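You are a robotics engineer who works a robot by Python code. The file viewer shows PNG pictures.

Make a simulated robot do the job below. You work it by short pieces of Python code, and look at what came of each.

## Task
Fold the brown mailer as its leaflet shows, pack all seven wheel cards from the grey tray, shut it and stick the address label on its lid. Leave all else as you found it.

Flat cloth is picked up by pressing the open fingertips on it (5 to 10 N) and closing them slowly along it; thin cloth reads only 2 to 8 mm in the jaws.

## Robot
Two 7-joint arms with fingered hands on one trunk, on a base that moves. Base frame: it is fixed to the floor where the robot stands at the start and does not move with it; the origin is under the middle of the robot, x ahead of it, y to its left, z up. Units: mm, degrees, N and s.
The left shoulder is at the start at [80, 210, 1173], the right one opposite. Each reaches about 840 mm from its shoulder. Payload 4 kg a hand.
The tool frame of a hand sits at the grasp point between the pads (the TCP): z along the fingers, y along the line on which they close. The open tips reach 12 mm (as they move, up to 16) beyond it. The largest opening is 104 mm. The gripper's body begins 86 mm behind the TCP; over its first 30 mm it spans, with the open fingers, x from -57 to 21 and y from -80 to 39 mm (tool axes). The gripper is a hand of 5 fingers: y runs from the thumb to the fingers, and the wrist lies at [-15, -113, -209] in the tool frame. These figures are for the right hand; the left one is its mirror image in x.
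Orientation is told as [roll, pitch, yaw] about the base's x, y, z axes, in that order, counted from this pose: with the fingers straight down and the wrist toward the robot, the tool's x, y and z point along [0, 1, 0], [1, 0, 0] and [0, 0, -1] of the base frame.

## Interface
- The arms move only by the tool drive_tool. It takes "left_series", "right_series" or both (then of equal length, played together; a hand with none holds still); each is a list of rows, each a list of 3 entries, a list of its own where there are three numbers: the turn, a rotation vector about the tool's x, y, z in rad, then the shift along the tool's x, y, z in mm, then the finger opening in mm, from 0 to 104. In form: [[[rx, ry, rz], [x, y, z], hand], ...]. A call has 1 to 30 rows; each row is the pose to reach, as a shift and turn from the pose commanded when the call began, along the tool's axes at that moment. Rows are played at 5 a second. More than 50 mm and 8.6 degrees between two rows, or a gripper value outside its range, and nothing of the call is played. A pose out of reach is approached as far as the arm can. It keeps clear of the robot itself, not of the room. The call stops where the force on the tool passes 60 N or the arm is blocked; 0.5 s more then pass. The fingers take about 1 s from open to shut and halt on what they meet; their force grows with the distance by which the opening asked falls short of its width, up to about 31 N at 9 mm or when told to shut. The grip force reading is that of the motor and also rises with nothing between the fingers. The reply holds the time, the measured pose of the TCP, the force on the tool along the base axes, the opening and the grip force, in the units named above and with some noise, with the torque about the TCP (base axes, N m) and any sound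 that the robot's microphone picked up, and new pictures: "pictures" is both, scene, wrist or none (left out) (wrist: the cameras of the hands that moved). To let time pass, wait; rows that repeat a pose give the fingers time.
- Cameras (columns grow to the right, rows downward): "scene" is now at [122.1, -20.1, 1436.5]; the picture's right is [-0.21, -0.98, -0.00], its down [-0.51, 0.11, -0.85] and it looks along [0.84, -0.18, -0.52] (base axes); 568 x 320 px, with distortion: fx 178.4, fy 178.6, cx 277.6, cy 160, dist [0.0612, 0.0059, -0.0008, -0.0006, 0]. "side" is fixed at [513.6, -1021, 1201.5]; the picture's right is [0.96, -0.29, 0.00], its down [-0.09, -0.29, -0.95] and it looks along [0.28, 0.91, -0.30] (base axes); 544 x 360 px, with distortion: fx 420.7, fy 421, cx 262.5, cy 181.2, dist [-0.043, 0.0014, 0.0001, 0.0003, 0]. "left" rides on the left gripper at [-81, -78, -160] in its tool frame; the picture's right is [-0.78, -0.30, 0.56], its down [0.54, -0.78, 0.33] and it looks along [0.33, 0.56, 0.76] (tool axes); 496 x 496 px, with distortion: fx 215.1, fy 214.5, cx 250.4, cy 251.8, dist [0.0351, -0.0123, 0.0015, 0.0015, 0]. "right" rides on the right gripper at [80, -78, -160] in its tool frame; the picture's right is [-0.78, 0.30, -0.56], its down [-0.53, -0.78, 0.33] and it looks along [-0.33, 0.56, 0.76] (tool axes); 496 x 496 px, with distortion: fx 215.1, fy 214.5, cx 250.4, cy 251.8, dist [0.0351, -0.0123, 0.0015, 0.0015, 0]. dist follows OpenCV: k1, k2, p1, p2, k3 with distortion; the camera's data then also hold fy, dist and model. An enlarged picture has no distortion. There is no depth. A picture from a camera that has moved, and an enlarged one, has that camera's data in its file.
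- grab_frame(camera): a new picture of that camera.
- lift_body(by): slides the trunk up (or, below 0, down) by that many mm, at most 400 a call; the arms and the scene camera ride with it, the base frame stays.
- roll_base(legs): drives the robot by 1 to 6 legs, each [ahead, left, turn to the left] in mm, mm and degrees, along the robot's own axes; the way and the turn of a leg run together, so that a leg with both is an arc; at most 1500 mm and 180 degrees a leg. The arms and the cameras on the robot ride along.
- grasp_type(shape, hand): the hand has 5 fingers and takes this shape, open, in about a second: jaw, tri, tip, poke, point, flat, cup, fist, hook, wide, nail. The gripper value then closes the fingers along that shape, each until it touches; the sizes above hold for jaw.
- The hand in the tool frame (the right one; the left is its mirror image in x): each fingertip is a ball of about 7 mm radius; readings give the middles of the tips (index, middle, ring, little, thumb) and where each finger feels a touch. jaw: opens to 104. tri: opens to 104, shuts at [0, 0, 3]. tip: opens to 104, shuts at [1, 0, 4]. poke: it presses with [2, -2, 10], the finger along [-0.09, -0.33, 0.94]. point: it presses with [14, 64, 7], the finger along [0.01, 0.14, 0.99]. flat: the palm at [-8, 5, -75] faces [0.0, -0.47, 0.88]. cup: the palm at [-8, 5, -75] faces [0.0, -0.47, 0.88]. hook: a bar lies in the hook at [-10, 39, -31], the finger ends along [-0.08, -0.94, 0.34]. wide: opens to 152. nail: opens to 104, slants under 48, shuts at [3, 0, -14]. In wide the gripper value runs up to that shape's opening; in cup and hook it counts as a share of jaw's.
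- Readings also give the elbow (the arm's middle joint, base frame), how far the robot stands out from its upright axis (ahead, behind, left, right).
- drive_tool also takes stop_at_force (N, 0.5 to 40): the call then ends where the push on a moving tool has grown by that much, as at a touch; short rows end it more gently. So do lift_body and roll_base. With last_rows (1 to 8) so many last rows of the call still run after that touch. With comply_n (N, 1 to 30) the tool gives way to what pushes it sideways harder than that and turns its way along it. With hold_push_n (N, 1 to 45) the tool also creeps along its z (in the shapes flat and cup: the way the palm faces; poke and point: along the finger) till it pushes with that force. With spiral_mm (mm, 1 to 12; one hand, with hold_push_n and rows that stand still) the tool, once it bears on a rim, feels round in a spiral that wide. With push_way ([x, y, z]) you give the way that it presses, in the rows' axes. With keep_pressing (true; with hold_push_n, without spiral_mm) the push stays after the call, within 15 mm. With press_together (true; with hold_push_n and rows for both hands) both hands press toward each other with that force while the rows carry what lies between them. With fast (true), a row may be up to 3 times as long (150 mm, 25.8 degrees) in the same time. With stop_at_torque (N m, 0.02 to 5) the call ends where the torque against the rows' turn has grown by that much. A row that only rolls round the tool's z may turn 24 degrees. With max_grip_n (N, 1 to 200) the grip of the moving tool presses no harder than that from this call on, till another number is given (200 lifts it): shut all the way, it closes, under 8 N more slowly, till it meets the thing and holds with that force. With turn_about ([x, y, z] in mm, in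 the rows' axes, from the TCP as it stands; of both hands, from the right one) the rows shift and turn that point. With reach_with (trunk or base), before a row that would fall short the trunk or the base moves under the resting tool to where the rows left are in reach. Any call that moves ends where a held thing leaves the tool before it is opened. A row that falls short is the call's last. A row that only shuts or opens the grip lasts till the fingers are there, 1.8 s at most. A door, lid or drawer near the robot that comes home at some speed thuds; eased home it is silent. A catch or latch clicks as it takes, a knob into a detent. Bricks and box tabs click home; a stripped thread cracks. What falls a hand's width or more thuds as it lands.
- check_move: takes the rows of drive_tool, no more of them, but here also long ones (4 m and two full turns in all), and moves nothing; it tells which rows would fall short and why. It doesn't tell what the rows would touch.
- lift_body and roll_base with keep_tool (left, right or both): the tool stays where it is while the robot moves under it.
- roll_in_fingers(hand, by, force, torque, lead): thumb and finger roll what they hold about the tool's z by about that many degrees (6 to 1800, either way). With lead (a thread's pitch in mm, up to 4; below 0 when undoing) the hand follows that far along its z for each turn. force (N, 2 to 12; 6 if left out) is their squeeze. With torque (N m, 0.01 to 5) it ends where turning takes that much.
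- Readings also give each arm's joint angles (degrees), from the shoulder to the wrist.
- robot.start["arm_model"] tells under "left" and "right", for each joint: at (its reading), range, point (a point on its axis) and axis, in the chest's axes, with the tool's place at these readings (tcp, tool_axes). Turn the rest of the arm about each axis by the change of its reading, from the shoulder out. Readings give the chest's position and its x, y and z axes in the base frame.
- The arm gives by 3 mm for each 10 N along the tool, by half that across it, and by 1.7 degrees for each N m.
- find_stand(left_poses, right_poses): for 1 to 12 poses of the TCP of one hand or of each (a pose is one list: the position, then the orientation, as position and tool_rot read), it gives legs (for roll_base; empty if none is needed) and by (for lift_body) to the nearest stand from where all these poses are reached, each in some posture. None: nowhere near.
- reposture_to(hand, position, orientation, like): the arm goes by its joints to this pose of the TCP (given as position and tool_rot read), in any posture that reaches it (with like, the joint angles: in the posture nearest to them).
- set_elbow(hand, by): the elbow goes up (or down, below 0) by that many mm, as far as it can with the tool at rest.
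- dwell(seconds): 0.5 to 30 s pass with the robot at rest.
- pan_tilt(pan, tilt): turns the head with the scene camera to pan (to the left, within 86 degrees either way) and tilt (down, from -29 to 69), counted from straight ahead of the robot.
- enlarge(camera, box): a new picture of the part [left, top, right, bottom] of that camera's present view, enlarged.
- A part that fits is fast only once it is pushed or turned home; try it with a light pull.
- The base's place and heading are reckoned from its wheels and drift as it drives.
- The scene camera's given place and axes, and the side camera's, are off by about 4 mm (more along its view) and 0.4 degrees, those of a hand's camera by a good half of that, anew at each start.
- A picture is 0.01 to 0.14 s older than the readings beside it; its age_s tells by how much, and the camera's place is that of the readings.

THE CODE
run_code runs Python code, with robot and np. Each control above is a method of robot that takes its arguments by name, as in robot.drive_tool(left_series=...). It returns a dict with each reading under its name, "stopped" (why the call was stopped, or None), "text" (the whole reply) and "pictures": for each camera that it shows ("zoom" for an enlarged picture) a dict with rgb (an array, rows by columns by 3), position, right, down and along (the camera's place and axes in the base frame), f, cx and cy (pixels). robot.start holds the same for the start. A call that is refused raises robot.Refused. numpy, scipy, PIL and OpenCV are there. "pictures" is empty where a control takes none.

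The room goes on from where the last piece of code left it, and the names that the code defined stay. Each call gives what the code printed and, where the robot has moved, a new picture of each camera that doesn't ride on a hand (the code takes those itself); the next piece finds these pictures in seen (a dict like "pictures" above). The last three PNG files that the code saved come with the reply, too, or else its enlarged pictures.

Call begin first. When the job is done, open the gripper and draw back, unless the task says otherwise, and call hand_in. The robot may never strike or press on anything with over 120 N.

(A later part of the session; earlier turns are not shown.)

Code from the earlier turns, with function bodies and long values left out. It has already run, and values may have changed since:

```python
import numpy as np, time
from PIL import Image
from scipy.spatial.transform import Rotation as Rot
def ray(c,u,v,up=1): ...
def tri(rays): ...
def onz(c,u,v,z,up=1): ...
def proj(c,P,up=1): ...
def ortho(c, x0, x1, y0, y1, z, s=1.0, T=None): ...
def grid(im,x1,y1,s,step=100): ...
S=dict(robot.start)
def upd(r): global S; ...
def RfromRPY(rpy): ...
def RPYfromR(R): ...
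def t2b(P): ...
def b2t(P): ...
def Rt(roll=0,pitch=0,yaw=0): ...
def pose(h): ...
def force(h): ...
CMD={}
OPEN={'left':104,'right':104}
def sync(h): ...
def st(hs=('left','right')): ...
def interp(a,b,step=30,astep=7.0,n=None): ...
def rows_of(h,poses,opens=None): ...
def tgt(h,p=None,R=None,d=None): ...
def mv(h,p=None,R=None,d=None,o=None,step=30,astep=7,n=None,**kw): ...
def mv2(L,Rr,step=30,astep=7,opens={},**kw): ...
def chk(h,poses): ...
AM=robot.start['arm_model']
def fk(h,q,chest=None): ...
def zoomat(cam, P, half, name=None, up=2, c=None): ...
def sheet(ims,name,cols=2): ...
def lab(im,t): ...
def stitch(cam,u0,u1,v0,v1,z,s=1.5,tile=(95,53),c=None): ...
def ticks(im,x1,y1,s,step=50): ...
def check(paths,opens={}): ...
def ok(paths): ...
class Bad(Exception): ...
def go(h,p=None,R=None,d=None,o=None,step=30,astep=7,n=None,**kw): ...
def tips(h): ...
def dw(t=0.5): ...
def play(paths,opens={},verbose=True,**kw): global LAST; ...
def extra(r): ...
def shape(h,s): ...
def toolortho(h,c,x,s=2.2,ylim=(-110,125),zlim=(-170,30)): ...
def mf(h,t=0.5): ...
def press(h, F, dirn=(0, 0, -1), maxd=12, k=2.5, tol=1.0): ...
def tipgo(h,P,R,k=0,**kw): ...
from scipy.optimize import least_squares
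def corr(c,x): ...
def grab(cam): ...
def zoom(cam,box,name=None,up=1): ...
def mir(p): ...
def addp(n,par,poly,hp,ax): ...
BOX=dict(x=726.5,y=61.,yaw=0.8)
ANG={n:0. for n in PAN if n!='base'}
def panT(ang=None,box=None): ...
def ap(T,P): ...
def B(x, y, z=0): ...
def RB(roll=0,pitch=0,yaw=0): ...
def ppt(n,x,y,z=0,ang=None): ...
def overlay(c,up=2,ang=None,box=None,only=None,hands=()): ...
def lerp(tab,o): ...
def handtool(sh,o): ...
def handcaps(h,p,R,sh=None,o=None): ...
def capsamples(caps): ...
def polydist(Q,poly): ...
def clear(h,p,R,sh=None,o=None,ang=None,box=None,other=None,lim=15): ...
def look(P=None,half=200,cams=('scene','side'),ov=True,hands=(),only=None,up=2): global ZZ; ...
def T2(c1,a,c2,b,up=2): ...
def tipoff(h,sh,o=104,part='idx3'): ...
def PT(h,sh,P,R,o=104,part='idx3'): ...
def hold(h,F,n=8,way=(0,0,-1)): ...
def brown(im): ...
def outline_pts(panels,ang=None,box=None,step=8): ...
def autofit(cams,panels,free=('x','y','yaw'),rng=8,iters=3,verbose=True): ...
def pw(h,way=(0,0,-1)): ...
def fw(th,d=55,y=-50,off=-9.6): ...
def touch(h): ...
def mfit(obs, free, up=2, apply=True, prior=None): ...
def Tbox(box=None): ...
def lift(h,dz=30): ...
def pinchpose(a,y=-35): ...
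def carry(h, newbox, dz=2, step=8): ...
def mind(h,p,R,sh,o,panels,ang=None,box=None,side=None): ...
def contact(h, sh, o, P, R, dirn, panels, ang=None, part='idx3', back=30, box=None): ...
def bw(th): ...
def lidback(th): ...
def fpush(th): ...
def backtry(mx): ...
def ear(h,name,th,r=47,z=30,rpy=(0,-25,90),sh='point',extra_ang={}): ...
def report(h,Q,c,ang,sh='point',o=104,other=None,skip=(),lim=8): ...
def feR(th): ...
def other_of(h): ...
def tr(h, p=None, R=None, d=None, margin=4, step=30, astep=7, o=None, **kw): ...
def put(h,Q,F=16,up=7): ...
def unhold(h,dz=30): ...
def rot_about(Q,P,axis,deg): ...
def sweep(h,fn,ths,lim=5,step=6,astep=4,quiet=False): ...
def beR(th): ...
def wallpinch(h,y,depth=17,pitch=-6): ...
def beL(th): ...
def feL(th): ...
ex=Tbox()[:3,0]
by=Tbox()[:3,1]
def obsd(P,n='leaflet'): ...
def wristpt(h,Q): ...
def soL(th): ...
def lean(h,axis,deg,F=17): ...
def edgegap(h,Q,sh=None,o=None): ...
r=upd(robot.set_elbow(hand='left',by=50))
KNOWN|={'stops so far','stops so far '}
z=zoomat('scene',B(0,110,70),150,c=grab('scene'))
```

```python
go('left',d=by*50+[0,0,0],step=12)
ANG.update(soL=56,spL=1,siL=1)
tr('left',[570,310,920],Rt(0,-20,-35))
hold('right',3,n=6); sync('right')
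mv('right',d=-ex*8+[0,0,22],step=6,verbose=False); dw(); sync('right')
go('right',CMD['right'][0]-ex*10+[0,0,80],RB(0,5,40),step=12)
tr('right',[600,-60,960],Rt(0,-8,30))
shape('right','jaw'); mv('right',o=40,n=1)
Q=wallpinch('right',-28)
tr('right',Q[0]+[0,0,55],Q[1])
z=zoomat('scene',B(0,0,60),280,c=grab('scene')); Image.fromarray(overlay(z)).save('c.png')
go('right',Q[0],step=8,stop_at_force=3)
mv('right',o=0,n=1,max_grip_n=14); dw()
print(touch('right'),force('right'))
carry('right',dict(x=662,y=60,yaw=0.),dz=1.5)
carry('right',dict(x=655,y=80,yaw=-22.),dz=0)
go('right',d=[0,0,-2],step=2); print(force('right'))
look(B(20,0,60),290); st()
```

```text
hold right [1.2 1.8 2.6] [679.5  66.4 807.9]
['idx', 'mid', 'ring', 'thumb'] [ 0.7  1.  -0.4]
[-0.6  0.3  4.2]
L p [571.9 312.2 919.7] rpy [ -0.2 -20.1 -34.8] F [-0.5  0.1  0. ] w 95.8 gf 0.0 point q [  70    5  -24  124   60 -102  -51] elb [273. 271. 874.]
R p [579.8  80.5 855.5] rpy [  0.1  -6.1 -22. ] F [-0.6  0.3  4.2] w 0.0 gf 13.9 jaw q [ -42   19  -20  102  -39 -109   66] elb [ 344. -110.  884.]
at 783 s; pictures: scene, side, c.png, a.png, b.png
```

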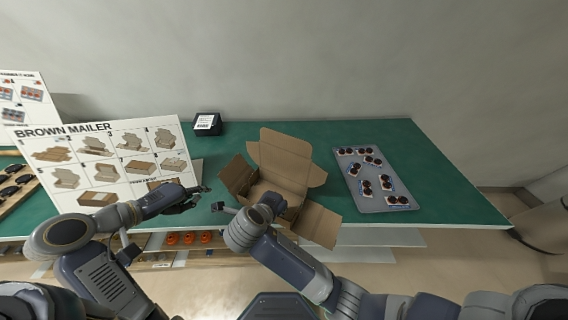

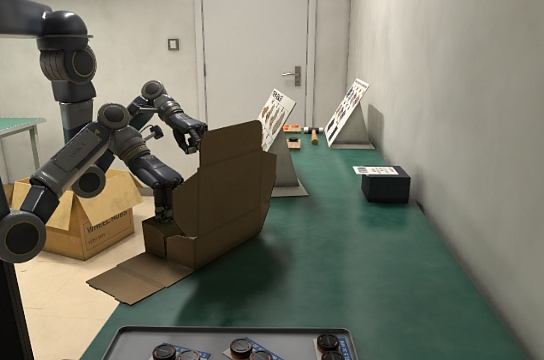

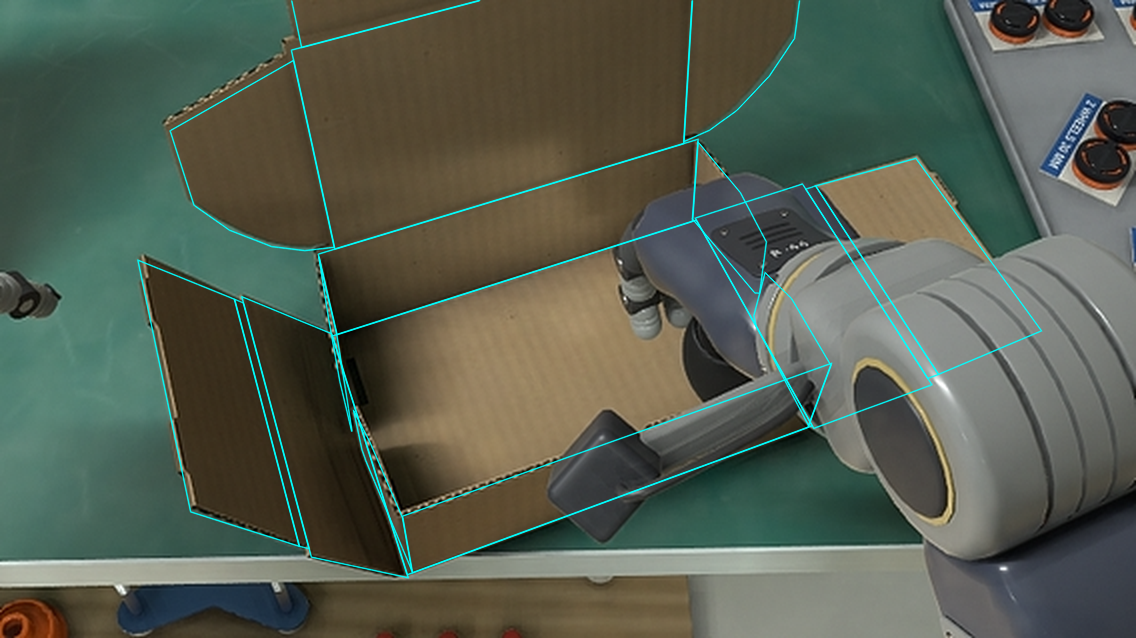

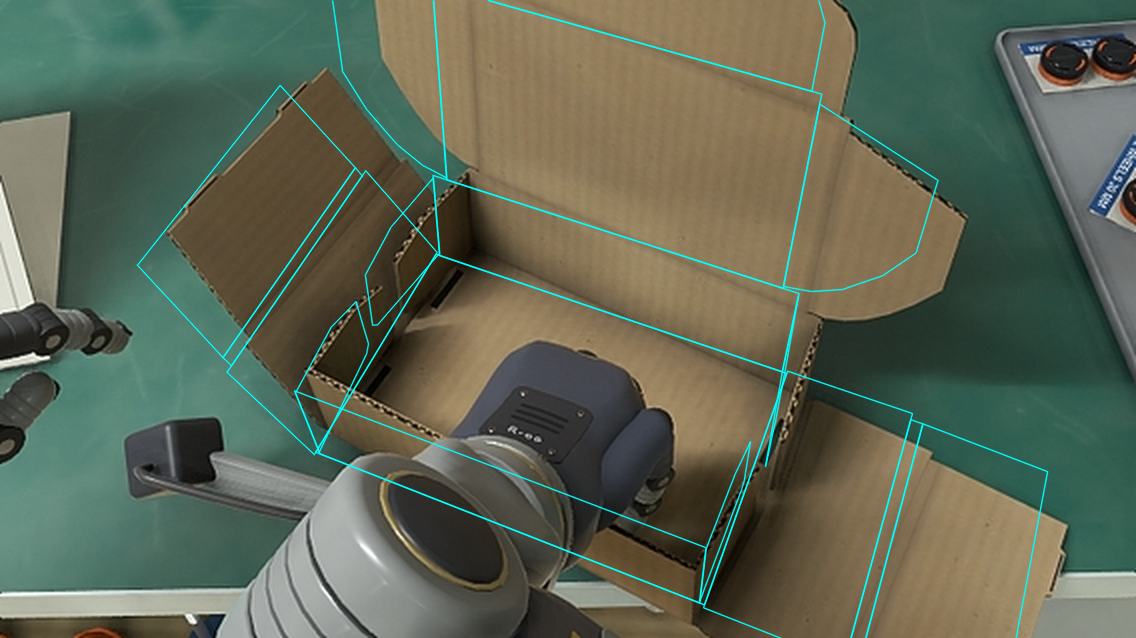

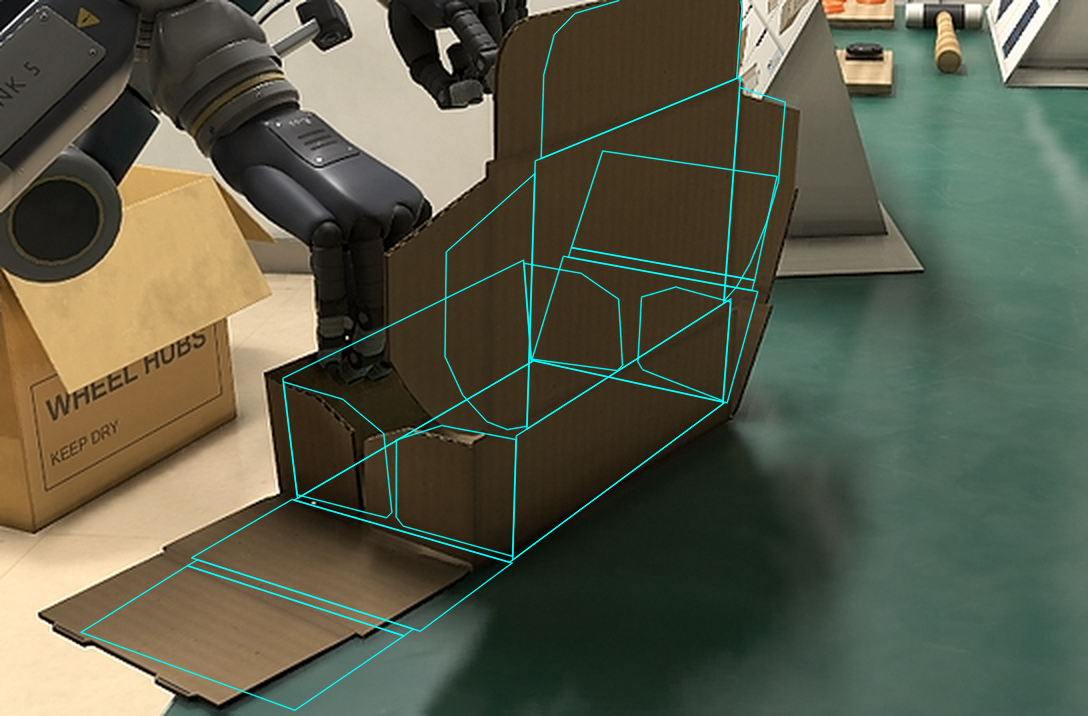

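```python
c,s=ZZ['scene'],ZZ['side']
mfit([(c,(1067,524),'siR',(63.5,-249.5)),(c,(932,452),'soR',(70.5,-177)),(c,(823,320),'back',(136.5,-105)),(c,(470,171),'back',(136.5,105)),(c,(968,218),'lfR',(244,-155)),(c,(698,570),'front',(-136.5,-105)),(c,(309,372),'front',(-136.5,105)),(c,(328,68),'siL',(63.5,249.5)),(c,(168,235),'siL',(-63.5,249.5)),(s,(39,613),'siR',(-63.5,-249.5)),(s,(218,704),'siR',(63.5,-249.5))],['x','y','yaw','front','back','soL'])
go('right',d=[0,0,2],step=2)
carry('right',dict(x=BOX['x']+20,y=BOX['y'],yaw=BOX['yaw']+2),dz=0)
go('right',d=[0,0,-1],step=2)
mv('right',o=40,n=1)
go('right',d=[0,0,55],step=15)
tr('right',[590,-120,930],Rt(0,-15,10))
tr('right',[590,-230,920],Rt(0,-20,30))
shape('right','point')
look(B(20,0,60),290); st()
```

```text
fit {'x': 651.8, 'y': 72.2, 'yaw': -28.2, 'front': 88.0, 'back': 84.6, 'soL': 56.8} res [-0.4  1.7 -0.1  0.9 -0.2  0.2 -0.3 -0.9 -0.5 -0.1 -0.2 -0.  -0.  -0.1 -0.4  0.3  0.5 -0.2  0.2  1.9  1.2  2. ]
L p [572.1 311.5 919.8] rpy [ -0.2 -20.  -34.8] F [-0.3 -0.4 -0.8] w 95.8 gf 0.1 point q [  70    5  -24  124   60 -102  -51] elb [270. 271. 876.]
R p [ 589.5 -229.6  919.1] rpy [  0.  -20.2  30.1] F [-0.4 -0.2 -0.1] w 0.0 gf 0.1 point q [  19    8   29  122   54 -104  -52] elb [ 305. -161.  875.]
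at 793 s; pictures: scene, side, a.png, b.png
```

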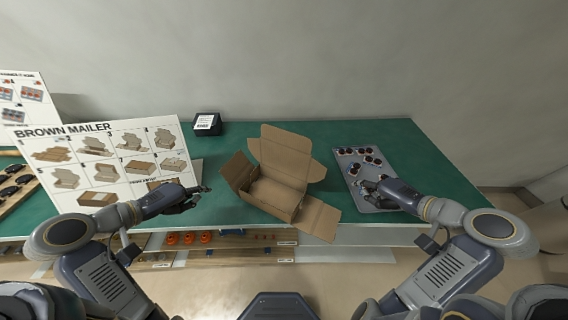

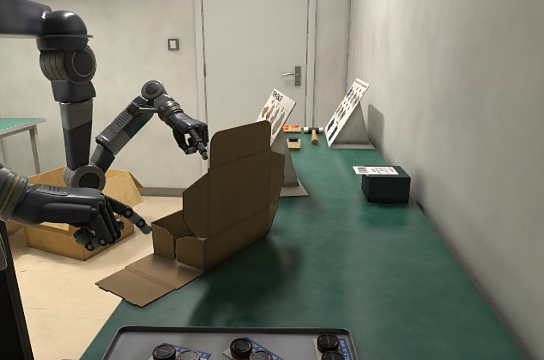

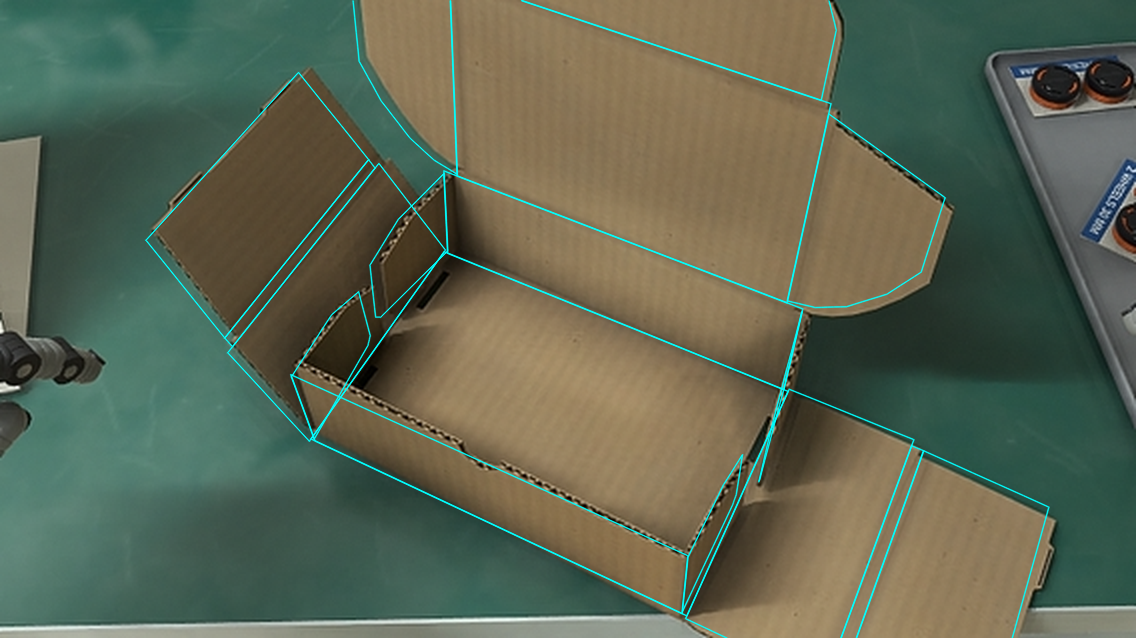

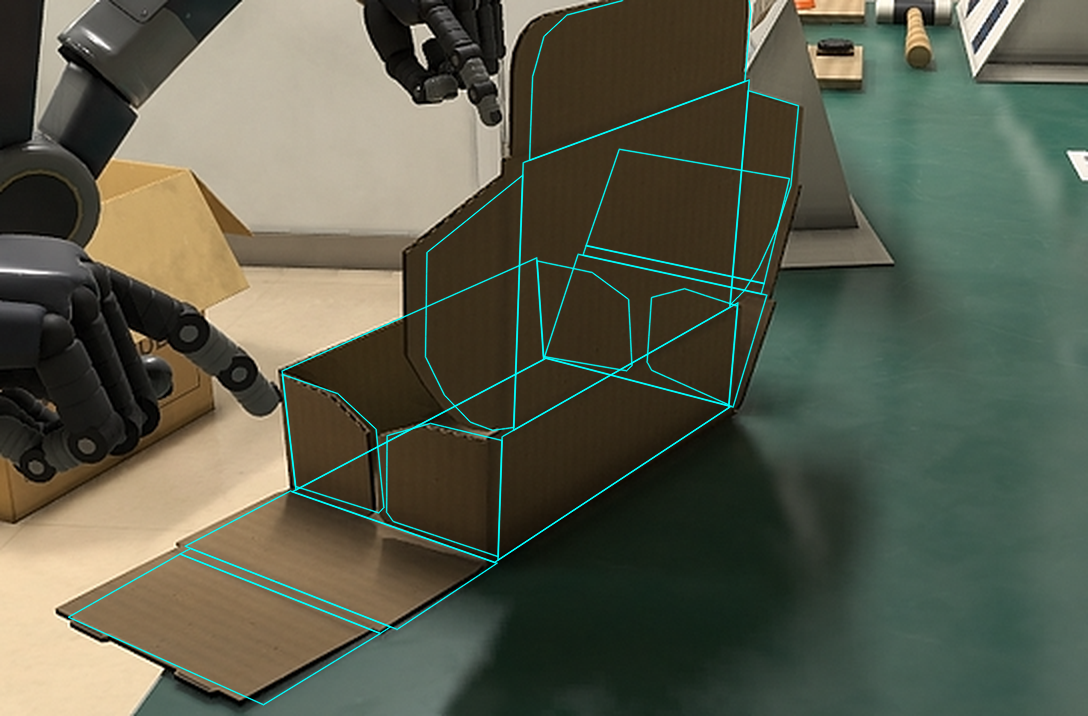

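```python
c,s=ZZ['scene'],ZZ['side']
mfit([(c,(1056,520),'siR',(63.5,-249.5)),(c,(809,317),'back',(136.5,-105)),(c,(454,172),'back',(136.5,105)),(c,(953,210),'lfR',(244,-155)),(c,(686,554),'front',(-136.5,-105)),(c,(299,364),'front',(-136.5,105)),(c,(311,68),'siL',(63.5,249.5)),(c,(155,233),'siL',(-63.5,249.5)),(s,(56,610),'siR',(-63.5,-249.5)),(s,(240,699),'siR',(63.5,-249.5))],['x','y','yaw','front','back','soL'])
ex=Tbox()[:3,0]; by=Tbox()[:3,1]
for (x,y,pit,yaw) in [(30,20,12,-35),(35,25,15,-25),(25,15,10,-45)]:
    Lh=PT('left','point',B(x,y,10.1),RB(0,pit,yaw))
    print((x,y,pit,yaw),[c for c in clear('left',Lh[0]+[0,0,-3],Lh[1],'point',lim=20) if c[1] not in('base','table')], check({'left':[(Lh[0]+[0,0,110],Lh[1]),Lh]})[:150].split('\n')[0])
def soR(th):
    ang={'soR':th,'spR':2,'siR':2}
    T=panT(ang)['siR']; n=T[:3,2]
    P=ap(T,[np.interp(th,[10,50],[-45,-30]),-194,-8.6]); R=RB(0,np.interp(th,[10,60],[-45,-30]),np.interp(th,[10,60],[42,65]))
    return contact('right','point',104,P,R,n,['soR','spR','siR'],ang)
for th in (-6,0,10,30,50,70,90):
    Q,c=soR(th); print(th,edgegap('right',Q),end=''); report('right',Q,c,{'soR':th},skip=('soR','siR','spR'),lim=12)
Q=soR(-6)[0]
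print(check({'right':[(Q[0]+[-30,-60,120],Q[1]),(Q[0]+[-45,-20,0],Q[1])]+[soR(t)[0] for t in (-6,10,45,90)]}).split('\n')[0])
```

```text
fit {'x': 670.4, 'y': 70.1, 'yaw': -28.0, 'front': 91.1, 'back': 84.8, 'soL': 57.1} res [-1.3  1.6 -0.2  0.2 -0.4 -1.  -0.4 -0.1  1.1  0.5 -0.   0.   0.2  0.1 -0.2 -0.3  0.   1.   0.7  1.8]
(30, 20, 12, -35) [(9.8, 'beL', 'lit2'), (10.8, 'beL', 'lit3'), (14.6, 'beL', 'lit1')] every row is in reach
(35, 25, 15, -25) [(11.2, 'beL', 'lit2'), (11.5, 'beL', 'lit1'), (12.5, 'beL', 'lit3')] every row is in reach
(25, 15, 10, -45) [(11.0, 'beL', 'lit2'), (12.0, 'beL', 'lit3'), (19.3, 'beL', 'lit1')] every row is in reach
-6 (np.float64(16.5), 'idx3')   [ 501.  -103.9  720. ] ('siR', 'idx1', array([ -70., -221.,   -9.])) []
0 (np.float64(18.0), 'idx3')   [ 499.5 -106.7  732.2] ('siR', 'idx1', array([ -70., -223.,   -9.])) []
10 (np.float64(18.9), 'idx3')   [ 498.7 -108.3  753.1] ('siR', 'idx1', array([ -70., -226.,   -9.])) []
30 None   [ 509.6 -112.2  795.5] ('siR', 'idx1', array([ -56., -232.,  -11.])) []
50 None   [ 528.1 -105.9  829.5] ('siR', 'idx3', array([ -30., -194.,   -9.])) []
70 None   [541.8 -87.7 849.7] ('siR', 'idx3', array([ -30., -194.,   -9.])) []
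90 None   [555.5 -61.8 857.6] ('siR', 'idx3', array([ -30., -194.,   -9.])) []
every row is in reach
at 793 s; pictures: scene, side
```

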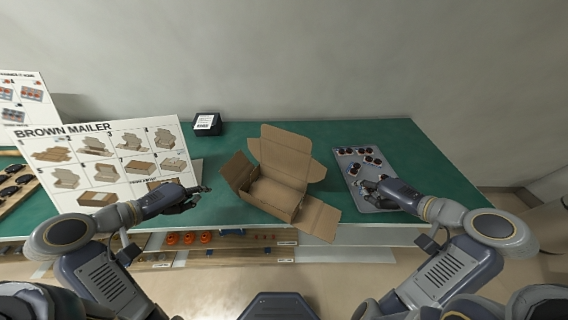

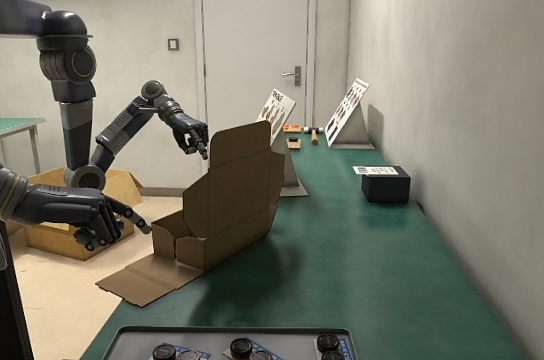

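```python
def soR(th):
    ang={'soR':th,'spR':2,'siR':2}
    T=panT(ang)['siR']; n=T[:3,2]
    P=ap(T,[np.interp(th,[10,50],[-40,-28]),-192,-8.6]); R=RB(0,np.interp(th,[10,60],[-47,-30]),np.interp(th,[10,60],[42,65]))
    return contact('right','point',104,P,R,n,['soR','spR','siR'],ang)
Lh=PT('left','point',B(30,15,10.1),RB(0,12,-35))
tr('left',[600,230,980],Rt(0,-5,-50))
tr('left',Lh[0]+[0,0,115]-ex*10,Lh[1])
tr('left',Lh[0]+[0,0,18],Lh[1])
put('left',Lh,17)
Q=soR(-6)[0]; print(edgegap('right',Q))
tr('right',Q[0]+[0,-90,130],RB(0,-35,50))
tr('right',Q[0]+[-50,-50,60],Q[1])
tr('right',Q[0]+[-55,-20,0],Q[1])
st(['right'])
tr('right',*Q,margin=2,step=8,stop_at_force=3)
okk=sweep('right',soR,(2,10,20,30,42,54,66),lim=6); st(['right'])
ANG['soR']=66
z=zoomat('scene',B(0,-130,70),170,c=grab('scene')); Image.fromarray(overlay(z)).save('a.png')
```

```text
hold left [-3.9  5.3 17.4] [704.6  69.5 807.8]
(np.float64(11.1), 'idx3')
CLEAR [ 456.3 -146.8  764.6] [(0.9, 'siR', 'idx3')]
Traceback (most recent call last):
  File "code86", line 15, in <module>
    tr('right',Q[0]+[-55,-20,0],Q[1])
    ~~^^^^^^^^^^^^^^^^^^^^^^^^^^^^^^^
  File "code61", line 10, in tr
    if c: print('CLEAR',q[0],c[:4]); raise Bad('clearance')
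                                     ^^^^^^^^^^^^^^^^^^^^^^
Bad: clearance
at 806 s; pictures: scene, side
```

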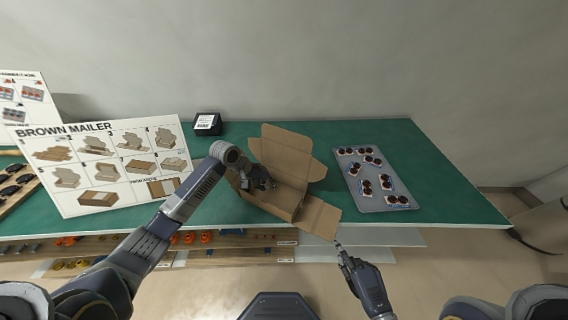

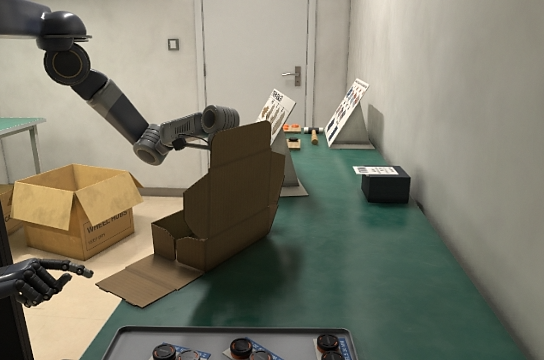

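```python
tr('right',Q[0]+[-62,-60,0],Q[1])
st(['right'])
tr('right',*Q,margin=2,step=8,stop_at_force=3)
okk=sweep('right',soR,(2,10,20,30,42,54,66),lim=6); st(['right'])
ANG['soR']=66
z=zoomat('scene',B(0,-130,70),170,c=grab('scene')); Image.fromarray(overlay(z)).save('a.png')
```

```text
R p [ 447.1 -161.7  716.9] rpy [ -0.1 -47.1  14.2] F [ 0.6  0.5 -1.2] w 96.1 gf 0.1 point q [  14  -47   17   87  133  -61 -141] elb [  55. -102.  979.]
2 [-0.9  0.4  0.4] ['idx']
10 [-0.3 -0.6 -0.6] ['idx']
20 [-0.6 -0.6 -0.9] ['idx']
30 [-0.7 -0.3 -2. ] ['idx']
42 [-0.8 -1.3  0. ] ['idx']
54 [-1.4 -1.1 -1.4] ['idx']
66 [-0.3 -0.3 -1.3] ['idx']
R p [542.6 -93.9 844.8] rpy [  0.2 -29.8  36.8] F [-0.3 -0.3 -1.3] w 0.0 gf 0.0 point q [-48 -50  37 125  74 -24 -52] elb [ 106. -328.  990.]
at 820 s; pictures: scene, side, a.png
```

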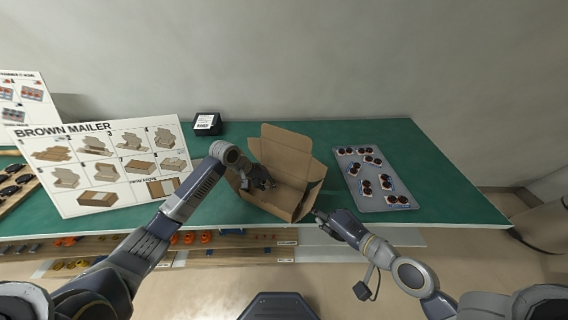

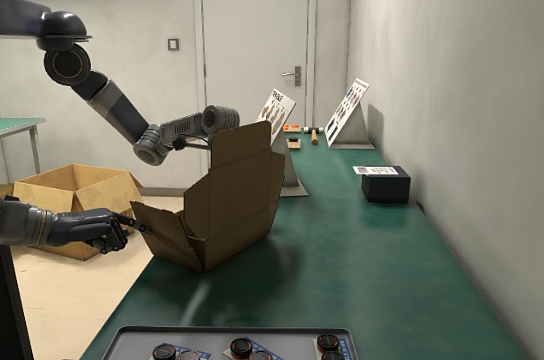

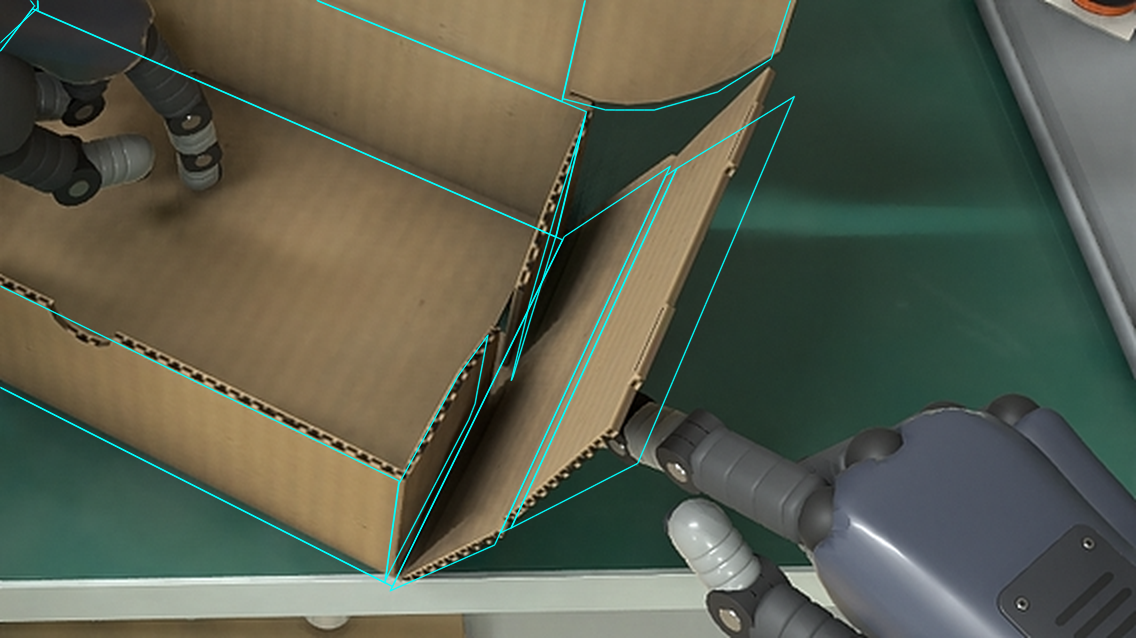

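```python
okk=sweep('right',soR,(76,84,90,93),lim=6)
ANG['soR']=90
z=zoomat('scene',B(0,-110,70),150,c=grab('scene')); Image.fromarray(overlay(z)).save('a.png')
sweep('right',soR,(75,52),step=10,quiet=True)
go('right',d=-by*45+[0,0,10],step=12)
ANG.update(soR=57,spR=1,siR=1,beR=88)
def roll(h,phi,so=90,xo=-12,gap=0.):
    s='R' if h=='right' else 'L'; sg=-1 if h=='right' else 1
    ang={'so'+s:so,'sp'+s:phi/2,'si'+s:phi/2}
    T=panT(ang); Ti=T['si'+s]; n=Ti[:3,2]
    r=np.interp(phi,[0,130,180],[45,45,36])
    F=ap(Ti,[xo,sg*(183.5+r),-8.6])
    Tb=Tbox(); inw=-sg*Tb[:3,1]
    thumb=B(xo,sg*(107.5+9.5+gap),35)
    d=F-thumb; dy=d@inw; dz=d[2]
    w=np.interp(phi,[50,95],[0,1])
    pit=w*(-np.degrees(np.arctan2(dz,dy)))+(1-w)*(-36); o=w*(np.hypot(dy,dz)-14)+(1-w)*80
    R=RB(0,pit,-sg*90)
    # fingers' line at F
    p=F-R@np.array([0,o/2+7,3.5])
    return (p,R),o,ang
oc=other_of('right')
for phi in (0,30,60,90,105,120,135,150,165,180):
    Q,o,ang=roll('right',phi)
    print(phi,Q[0],RPYfromR(Q[1]),round(o),clear('right',*Q,'jaw',o,ang=ang,other=oc,lim=5))
print(check({'right':[roll('right',0,57)[0]]+[roll('right',p)[0] for p in (0,60,90,120,150,180)]}).split('\n')[0])
```

```text
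76 [-0.  -1.7 -0.9] ['idx']
84 [-0.6 -1.1  0.4] ['idx']
90 [-2.5 -3.6  1. ] ['idx']
93 [-2.8 -5.1  0.1] ['idx']
0 [586.5 -62.2 898. ] [  0. -36.  62.] 80 [(-1.7, 'siR', 'mid2'), (-0.7, 'siR', 'mid3'), (0.6, 'siR', 'idx3'), (0.9, 'siR', 'ring3'), (4.4, 'siR', 'ring2')]
30 [598.4 -39.8 896. ] [  0. -36.  62.] 80 [(-0.4, 'siR', 'mid3'), (0.4, 'siR', 'idx3'), (2.3, 'siR', 'ring3')]
60 [609.6 -18.7 879.5] [ -0.  -40.6  62. ] 78 [(-0.4, 'siR', 'mid3'), (0.2, 'siR', 'idx3'), (3.1, 'siR', 'ring3')]
90 [617.3  -4.3 862.1] [ -0.  -39.4  62. ] 65 [(-0.3, 'siR', 'mid3'), (0.0, 'siR', 'idx3'), (2.9, 'siR', 'ring3'), (3.4, 'soR', 'th3'), (4.9, 'feR', 'th3')]
105 [618.2  -2.6 856.5] [  0.  -31.3  62. ] 57 [(-0.3, 'siR', 'mid3'), (0.0, 'siR', 'idx3'), (1.5, 'soR', 'th3'), (2.7, 'siR', 'ring3'), (3.1, 'feR', 'th3')]
120 [618.   -3.  850.6] [  0.  -22.5  62. ] 49 [(-0.3, 'siR', 'mid3'), (-0.1, 'siR', 'idx3'), (1.3, 'soR', 'th3'), (2.5, 'siR', 'ring3'), (2.9, 'feR', 'th3')]
135 [616.9  -5.1 845.3] [  0.  -14.3  62. ] 40 [(-0.2, 'siR', 'idx3'), (-0.2, 'siR', 'mid3'), (1.1, 'soR', 'th3'), (2.3, 'siR', 'ring3'), (2.6, 'feR', 'th3')]
150 [615.   -8.6 841.8] [ 0. -8. 62.] 30 [(-0.5, 'siR', 'idx3'), (-0.1, 'siR', 'mid3'), (0.8, 'soR', 'th3'), (1.9, 'siR', 'ring3'), (2.3, 'feR', 'th3')]
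165 [612.9 -12.6 839.6] [ 0.  -2.9 62. ] 20 [(-0.8, 'siR', 'idx3'), (-0.1, 'siR', 'mid3'), (0.5, 'soR', 'th3'), (1.6, 'siR', 'ring3'), (2.1, 'feR', 'th3')]
180 [610.7 -16.8 838.7] [-0.  -0.1 62. ] 11 [(-1.0, 'siR', 'idx3'), (-0.4, 'siR', 'mid3'), (0.5, 'soR', 'th3'), (0.6, 'siR', 'ring3'), (2.0, 'feR', 'th3'), (2.5, 'siR', 'lit3'), (3.9, 'feR', 'idx3'), (4.0, 'siR', 'idx2'), (4.9, 'feR', 'mid3')]
every row is in reach
at 828 s; pictures: scene, side, a.png
```

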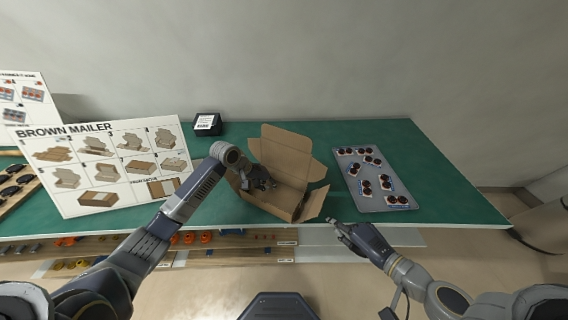

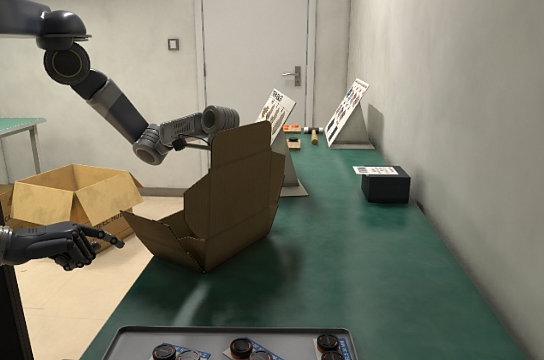

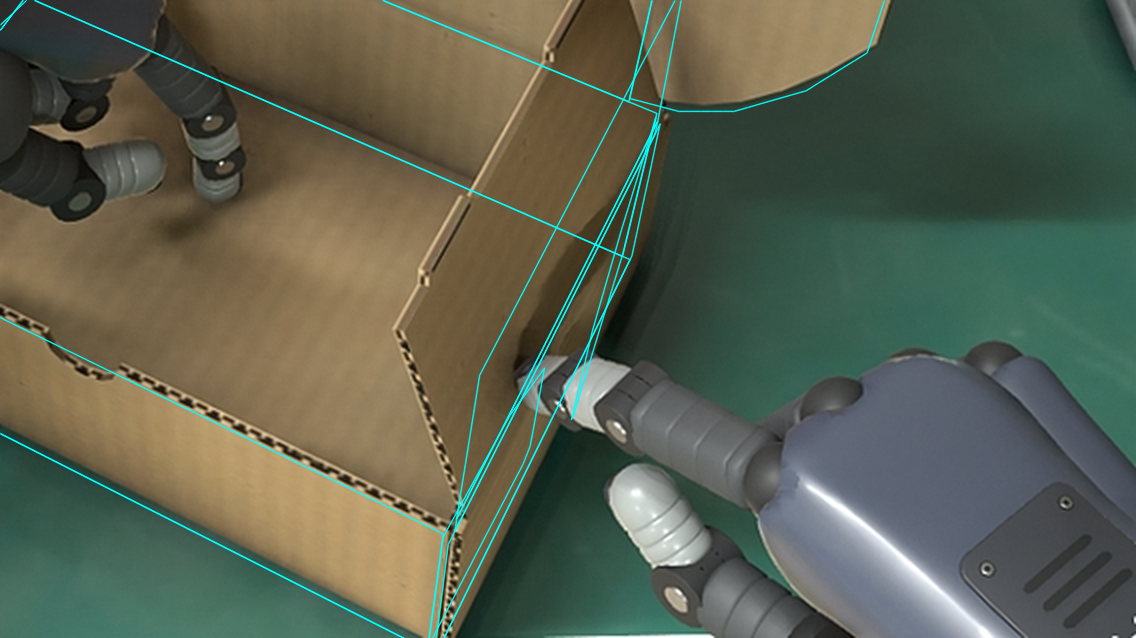

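```python
BOX['x']+=2.5; BOX['y']-=1.5
def rollgo(h,phi,so=90,step=5,**kw):
    Q,o,ang=roll(h,phi,so,**kw)
    path=interp(CMD[h],Q,step,3); n=len(path); o0=OPEN[h]
    if not ok({h:path}): raise Bad('unreachable')
    r=play({h:path},{h:[o0+(o-o0)*(i+1)/n for i in range(n)]})
    if r['stopped']: raise Bad(r['stopped'])
    print(phi,so,'F',force(h),touch(h),'w',S[h+'_gripper_width'],'/%.0f'%o,'gf',S[h+'_finger_force'])
    return ang
Q,o,ang=roll('right',0,46)
tr('right',d=-by*25+[0,0,50])
shape('right','jaw'); mv('right',o=80,n=1,max_grip_n=25)
tr('right',Q[0]-by*25+[0,0,15],Q[1]); st(['right'])
tr('right',*Q,margin=2)
for so,phi in ((58,0),(70,4),(82,10),(89,20),(90,35),(90,50),(90,65),(90,80),(90,95)):
    ang=rollgo('right',phi,so)
    if np.linalg.norm(force('right'))>9: break
ANG.update(ang)
look(B(0,-80,60),130,cams=('scene','right','left'))
```

```text
R p [ 540.2 -157.2  872.8] rpy [  0.  -35.9  62.1] F [-0.6 -0.9  1.2] w 81.2 gf 0.0 jaw q [-59 -42  73 106 112 -71 -83] elb [ 156. -327.  956.]
0 58 F [0.4 1.  0.5] [] w 81.2 /80 gf 0.0
4 70 F [-0.8 -0.1  1.1] [] w 81.2 /80 gf 0.1
10 82 F [ 0.4 -0.6 -0.4] ['mid'] w 81.4 /80 gf 0.0
20 89 F [-0.8 -2.  -0.2] ['idx'] w 81.9 /80 gf 0.1
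35 90 F [-0.4 -1.8  0.3] ['idx', 'mid'] w 80.8 /80 gf 0.1
50 90 F [-1.4 -1.9  0.9] ['mid'] w 80.3 /80 gf 0.1
65 90 F [-0.3 -1.9  1.1] ['mid'] w 78.7 /77 gf 0.1
80 90 F [-1.4 -1.   1.5] ['mid'] w 71.7 /71 gf 0.1
95 90 F [-2.2 -4.2  1.3] ['idx', 'thumb'] w 53.5 /61 gf 3.3
at 847 s; pictures: scene, side, a.png, b.png, c.png
```

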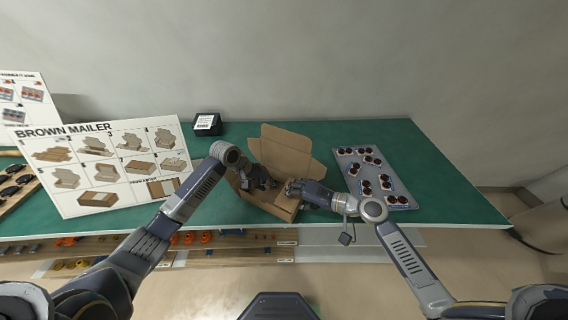

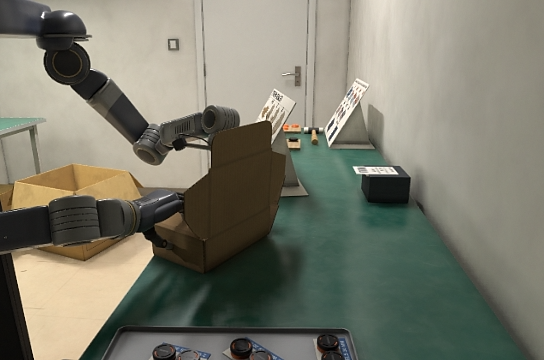

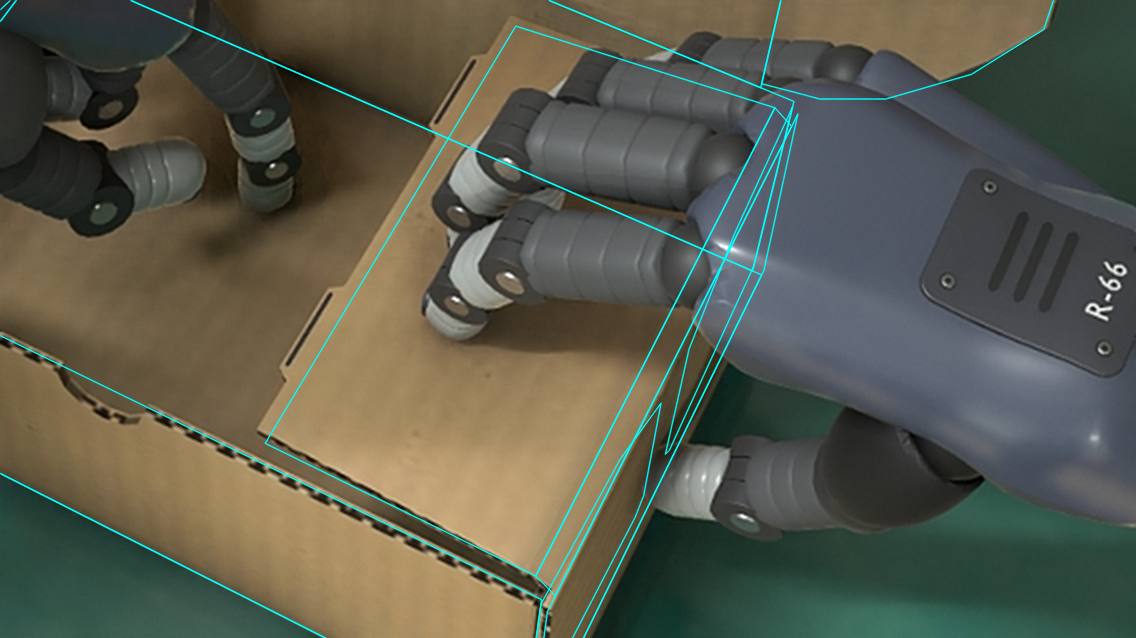

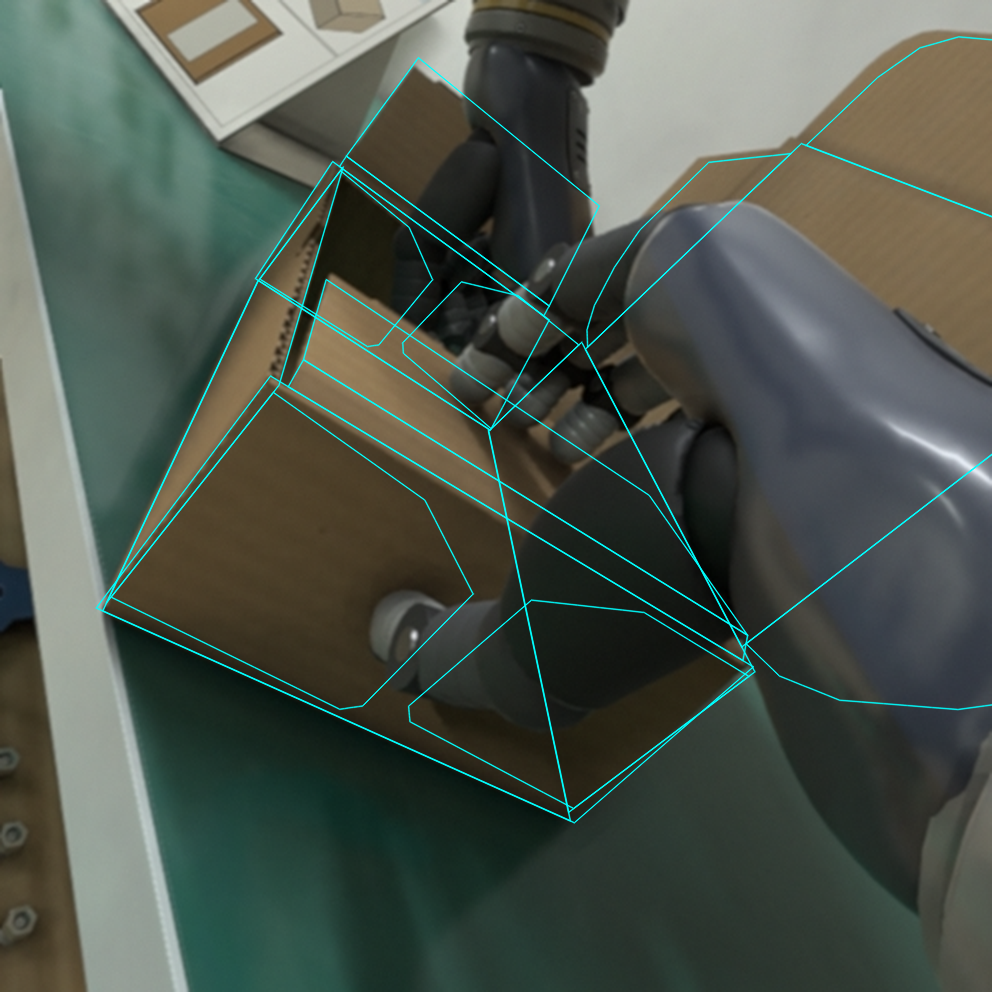

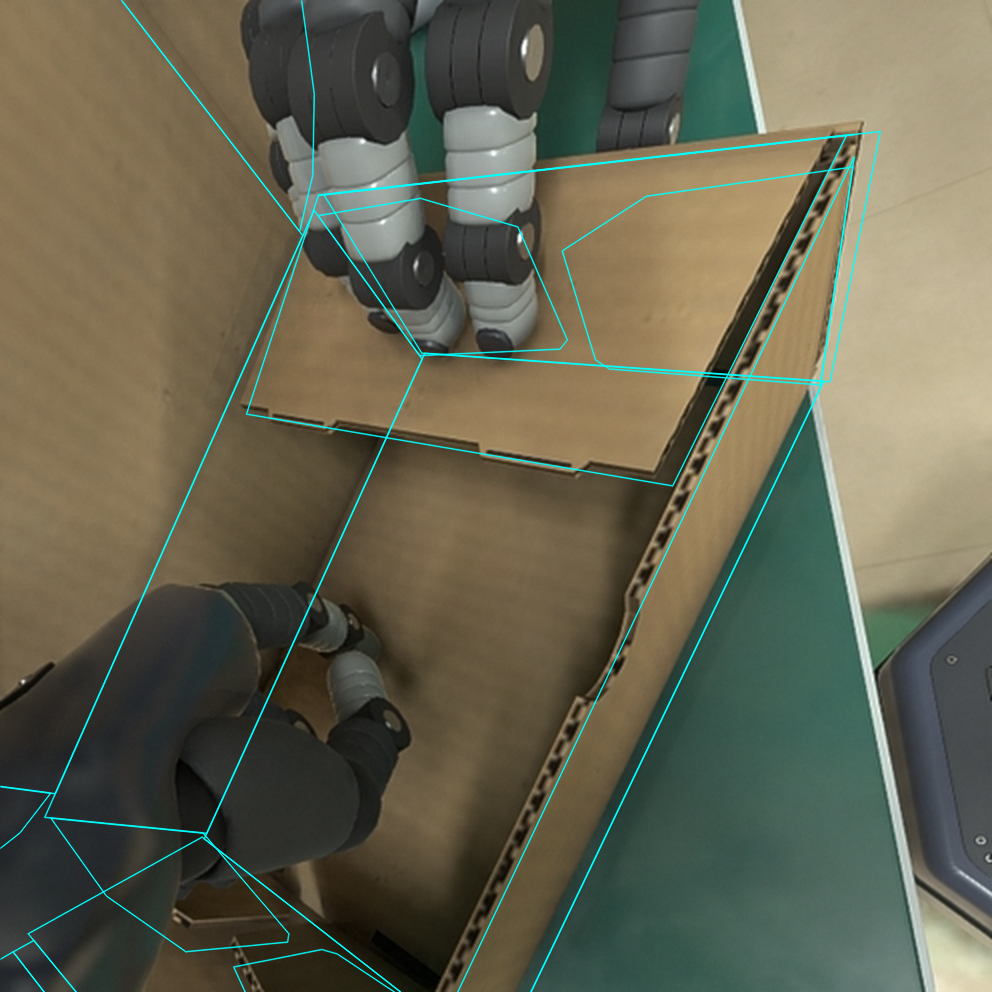

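```python
for phi in (108,120,132,144,156):
    ang=rollgo('right',phi,90)
    print('    ',np.array(S['right_fingertips'])[:,1])
    if np.linalg.norm(force('right'))>12: break
ANG.update(ang)
look(B(0,-85,40),100,cams=('scene','left'))
```

```text
108 90 F [-0.7 -1.1  2.3] ['idx', 'mid', 'thumb'] w 54.5 /55 gf 0.1
     [ 33.9  35.3  34.3  35.8 -34.3]
120 90 F [-1.9 -1.1  0.4] ['idx', 'ring', 'thumb'] w 46.1 /49 gf 3.5
     [ 30.7  32.2  28.3  30.1 -30. ]
CHECK: right hand would fall short: row 3 (row 3: joint 1 at its end (1 is at the shoulder); short by 2.0 mm and 4.0 degrees; another posture of the arm reaches the last pose; with reach_with the robot looks for a place from which the rows are in reach)
right fingertips at the last pose, as now bent (base frame): [[589.0, -221.0, 851.0], [601.0, -234.0, 851.0], [607.0, -249.0, 854.0], [615.0, -263.0, 866.0], [547.0, -263.0, 836.0]]
Traceback (most recent call last):
  File "code90", line 3, in <module>
    ang=rollgo('right',phi,90)
  File "code89", line 6, in rollgo
    if not ok({h:path}): raise Bad('unreachable')
                         ^^^^^^^^^^^^^^^^^^^^^^^^
Bad: unreachable
at 849 s; pictures: scene, side
```

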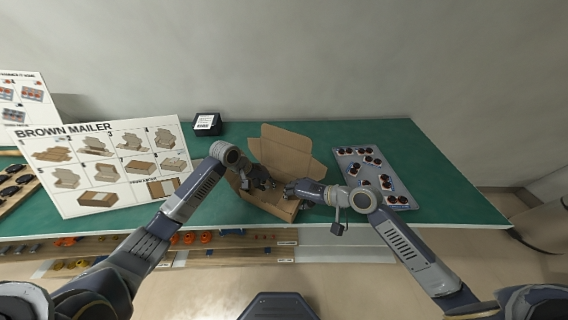

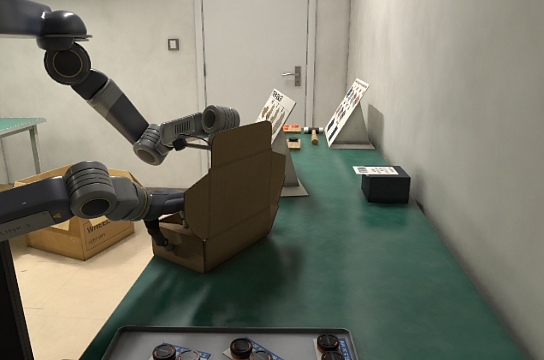

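```python
st(['right'])
for so,phi in ((90,100),(90,80),(82,68),(70,62),(58,58)):
    ang=rollgo('right',phi,so,step=8)
go('right',d=-by*50+[0,0,40],step=12)
ANG.update(soR=58,spR=38,siR=38)
tr('right',[600,-220,950],Rt(0,-20,55))
st(['right'])
r=upd(robot.reposture_to(hand='right',position=[float(x) for x in t2b([610,-215,960])],orientation=[0,-15,55-22.8],like=[40,25,0,105,60,-100,-55])); extra(r); print(r['stopped']); dw(); sync('right'); st(['right'])
look(B(0,-100,60),150,cams=('scene','left','right'))
```

```text
R p [620.6  -5.7 852.2] rpy [  0.1 -22.7  62.1] F [-1.9 -1.1  0.4] w 46.1 gf 3.5 jaw q [-105  -35   83  108   71  -51  -42] elb [ 301. -338.  930.]
100 90 F [-0.1  0.7  1.5] ['mid'] w 60.6 /59 gf 0.0
80 90 F [-0.3  0.7  0.4] [] w 71.4 /71 gf 0.0
68 82 F [-0.2 -0.8 -0.3] [] w 74.8 /75 gf 0.1
62 70 F [-0.  -0.2  0.6] [] w 76.7 /76 gf 0.0
58 58 F [-0.1  0.9  0.8] [] w 77.4 /77 gf 0.0
R p [ 600.  -219.2  949.1] rpy [ -0.1 -20.   55.3] F [-0.4 -0.6 -0.6] w 77.4 gf 0.0 jaw q [-84 -58 100 107 105 -71 -53] elb [ 227. -405. 1008.]
Traceback (most recent call last):
  File "code91", line 9, in <module>
    r=upd(robot.reposture_to(hand='right',position=[float(x) for x in t2b([610,-215,960])],orientation=[0,-15,55-22.8],like=[40,25,0,105,60,-100,-55])); extra(r); print(r['stopped']); dw(); sync('right'); st(['right'])
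          ~~~~~~~~~~~~~~~~~~^^^^^^^^^^^^^^^^^^^^^^^^^^^^^^^^^^^^^^^^^^^^^^^^^^^^^^^^^^^^^^^^^^^^^^^^^^^^^^^^^^^^^^^^^^^^^^^^^^^^^^^^^^^^^^^^^^^^^^^^^^
Refused: it found no way there; nothing moved
at 858 s; pictures: scene, side
```

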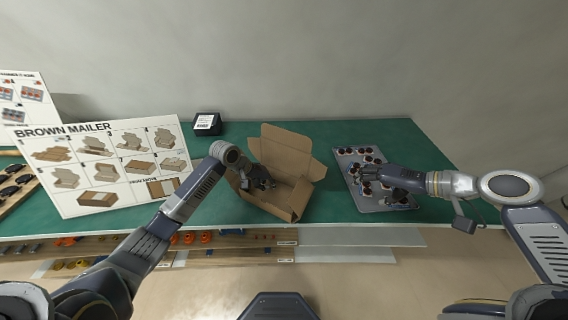

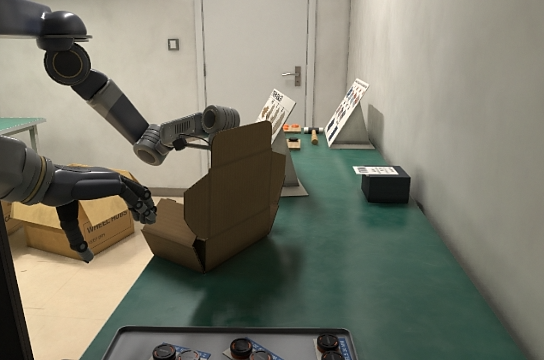

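```python
def ik(h,Q,q0,wq=None,qp=None):
    m=AM[h]; lo=np.array([r[0] for r in m['range']]); hi=np.array([r[1] for r in m['range']])
    qp=np.array(q0 if qp is None else qp,float); wq=np.full(7,0.01) if wq is None else np.array(wq)
    def res(q):
        p,R,_,_=fk(h,q)
        return np.r_[p-Q[0],np.degrees(Rot.from_matrix(R@Q[1].T).as_rotvec())*3,(q-qp)*wq]
    s=least_squares(res,np.clip(q0,lo+.1,hi-.1),bounds=(lo,hi))
    return s.x,np.linalg.norm(s.fun[:6])
Qm=(np.array([560,-175,890.]),Rt(0,-20,45))
q=np.array(S['right_joint angles'])
print(clear('right',*Qm,lim=30))
for q2 in (-40,-20,-5,0):
    qq,e=ik('right',Qm,q,wq=[.01,2,.01,.01,.01,.01,.01],qp=[*q[:1],q2,*q[2:]]); q=qq; print(qq,e,fk('right',qq)[2][3])
print(ik('right',Qm,[30,5,10,120,60,-100,-50]))
```

```text
[]
[-61.1 -40.   79.7 121.1  82.5 -66.9 -48.3] 0.0033053557269768943 [ 162.6 -319.9  943.8]
[-56.5 -20.   87.3 121.1  72.1 -86.5 -52.8] 0.0010134044554129902 [ 200.9 -233.7  889.8]
[ -61.1   -5.   100.3  121.1   63.2 -100.4  -58.6] 0.008600867642717589 [ 246.7 -168.7  872.2]
[-105.1   -0.6  147.   121.3   60.2 -104.   -61. ] 1.2149593052584626 [ 260.9 -148.3  871.3]
(array([  31.1,    1. ,   10.9,  121. ,   59.8, -104.8,  -61. ]), np.float64(0.0005382903157044049))
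at 858 s; pictures: none, as the robot has not moved
```

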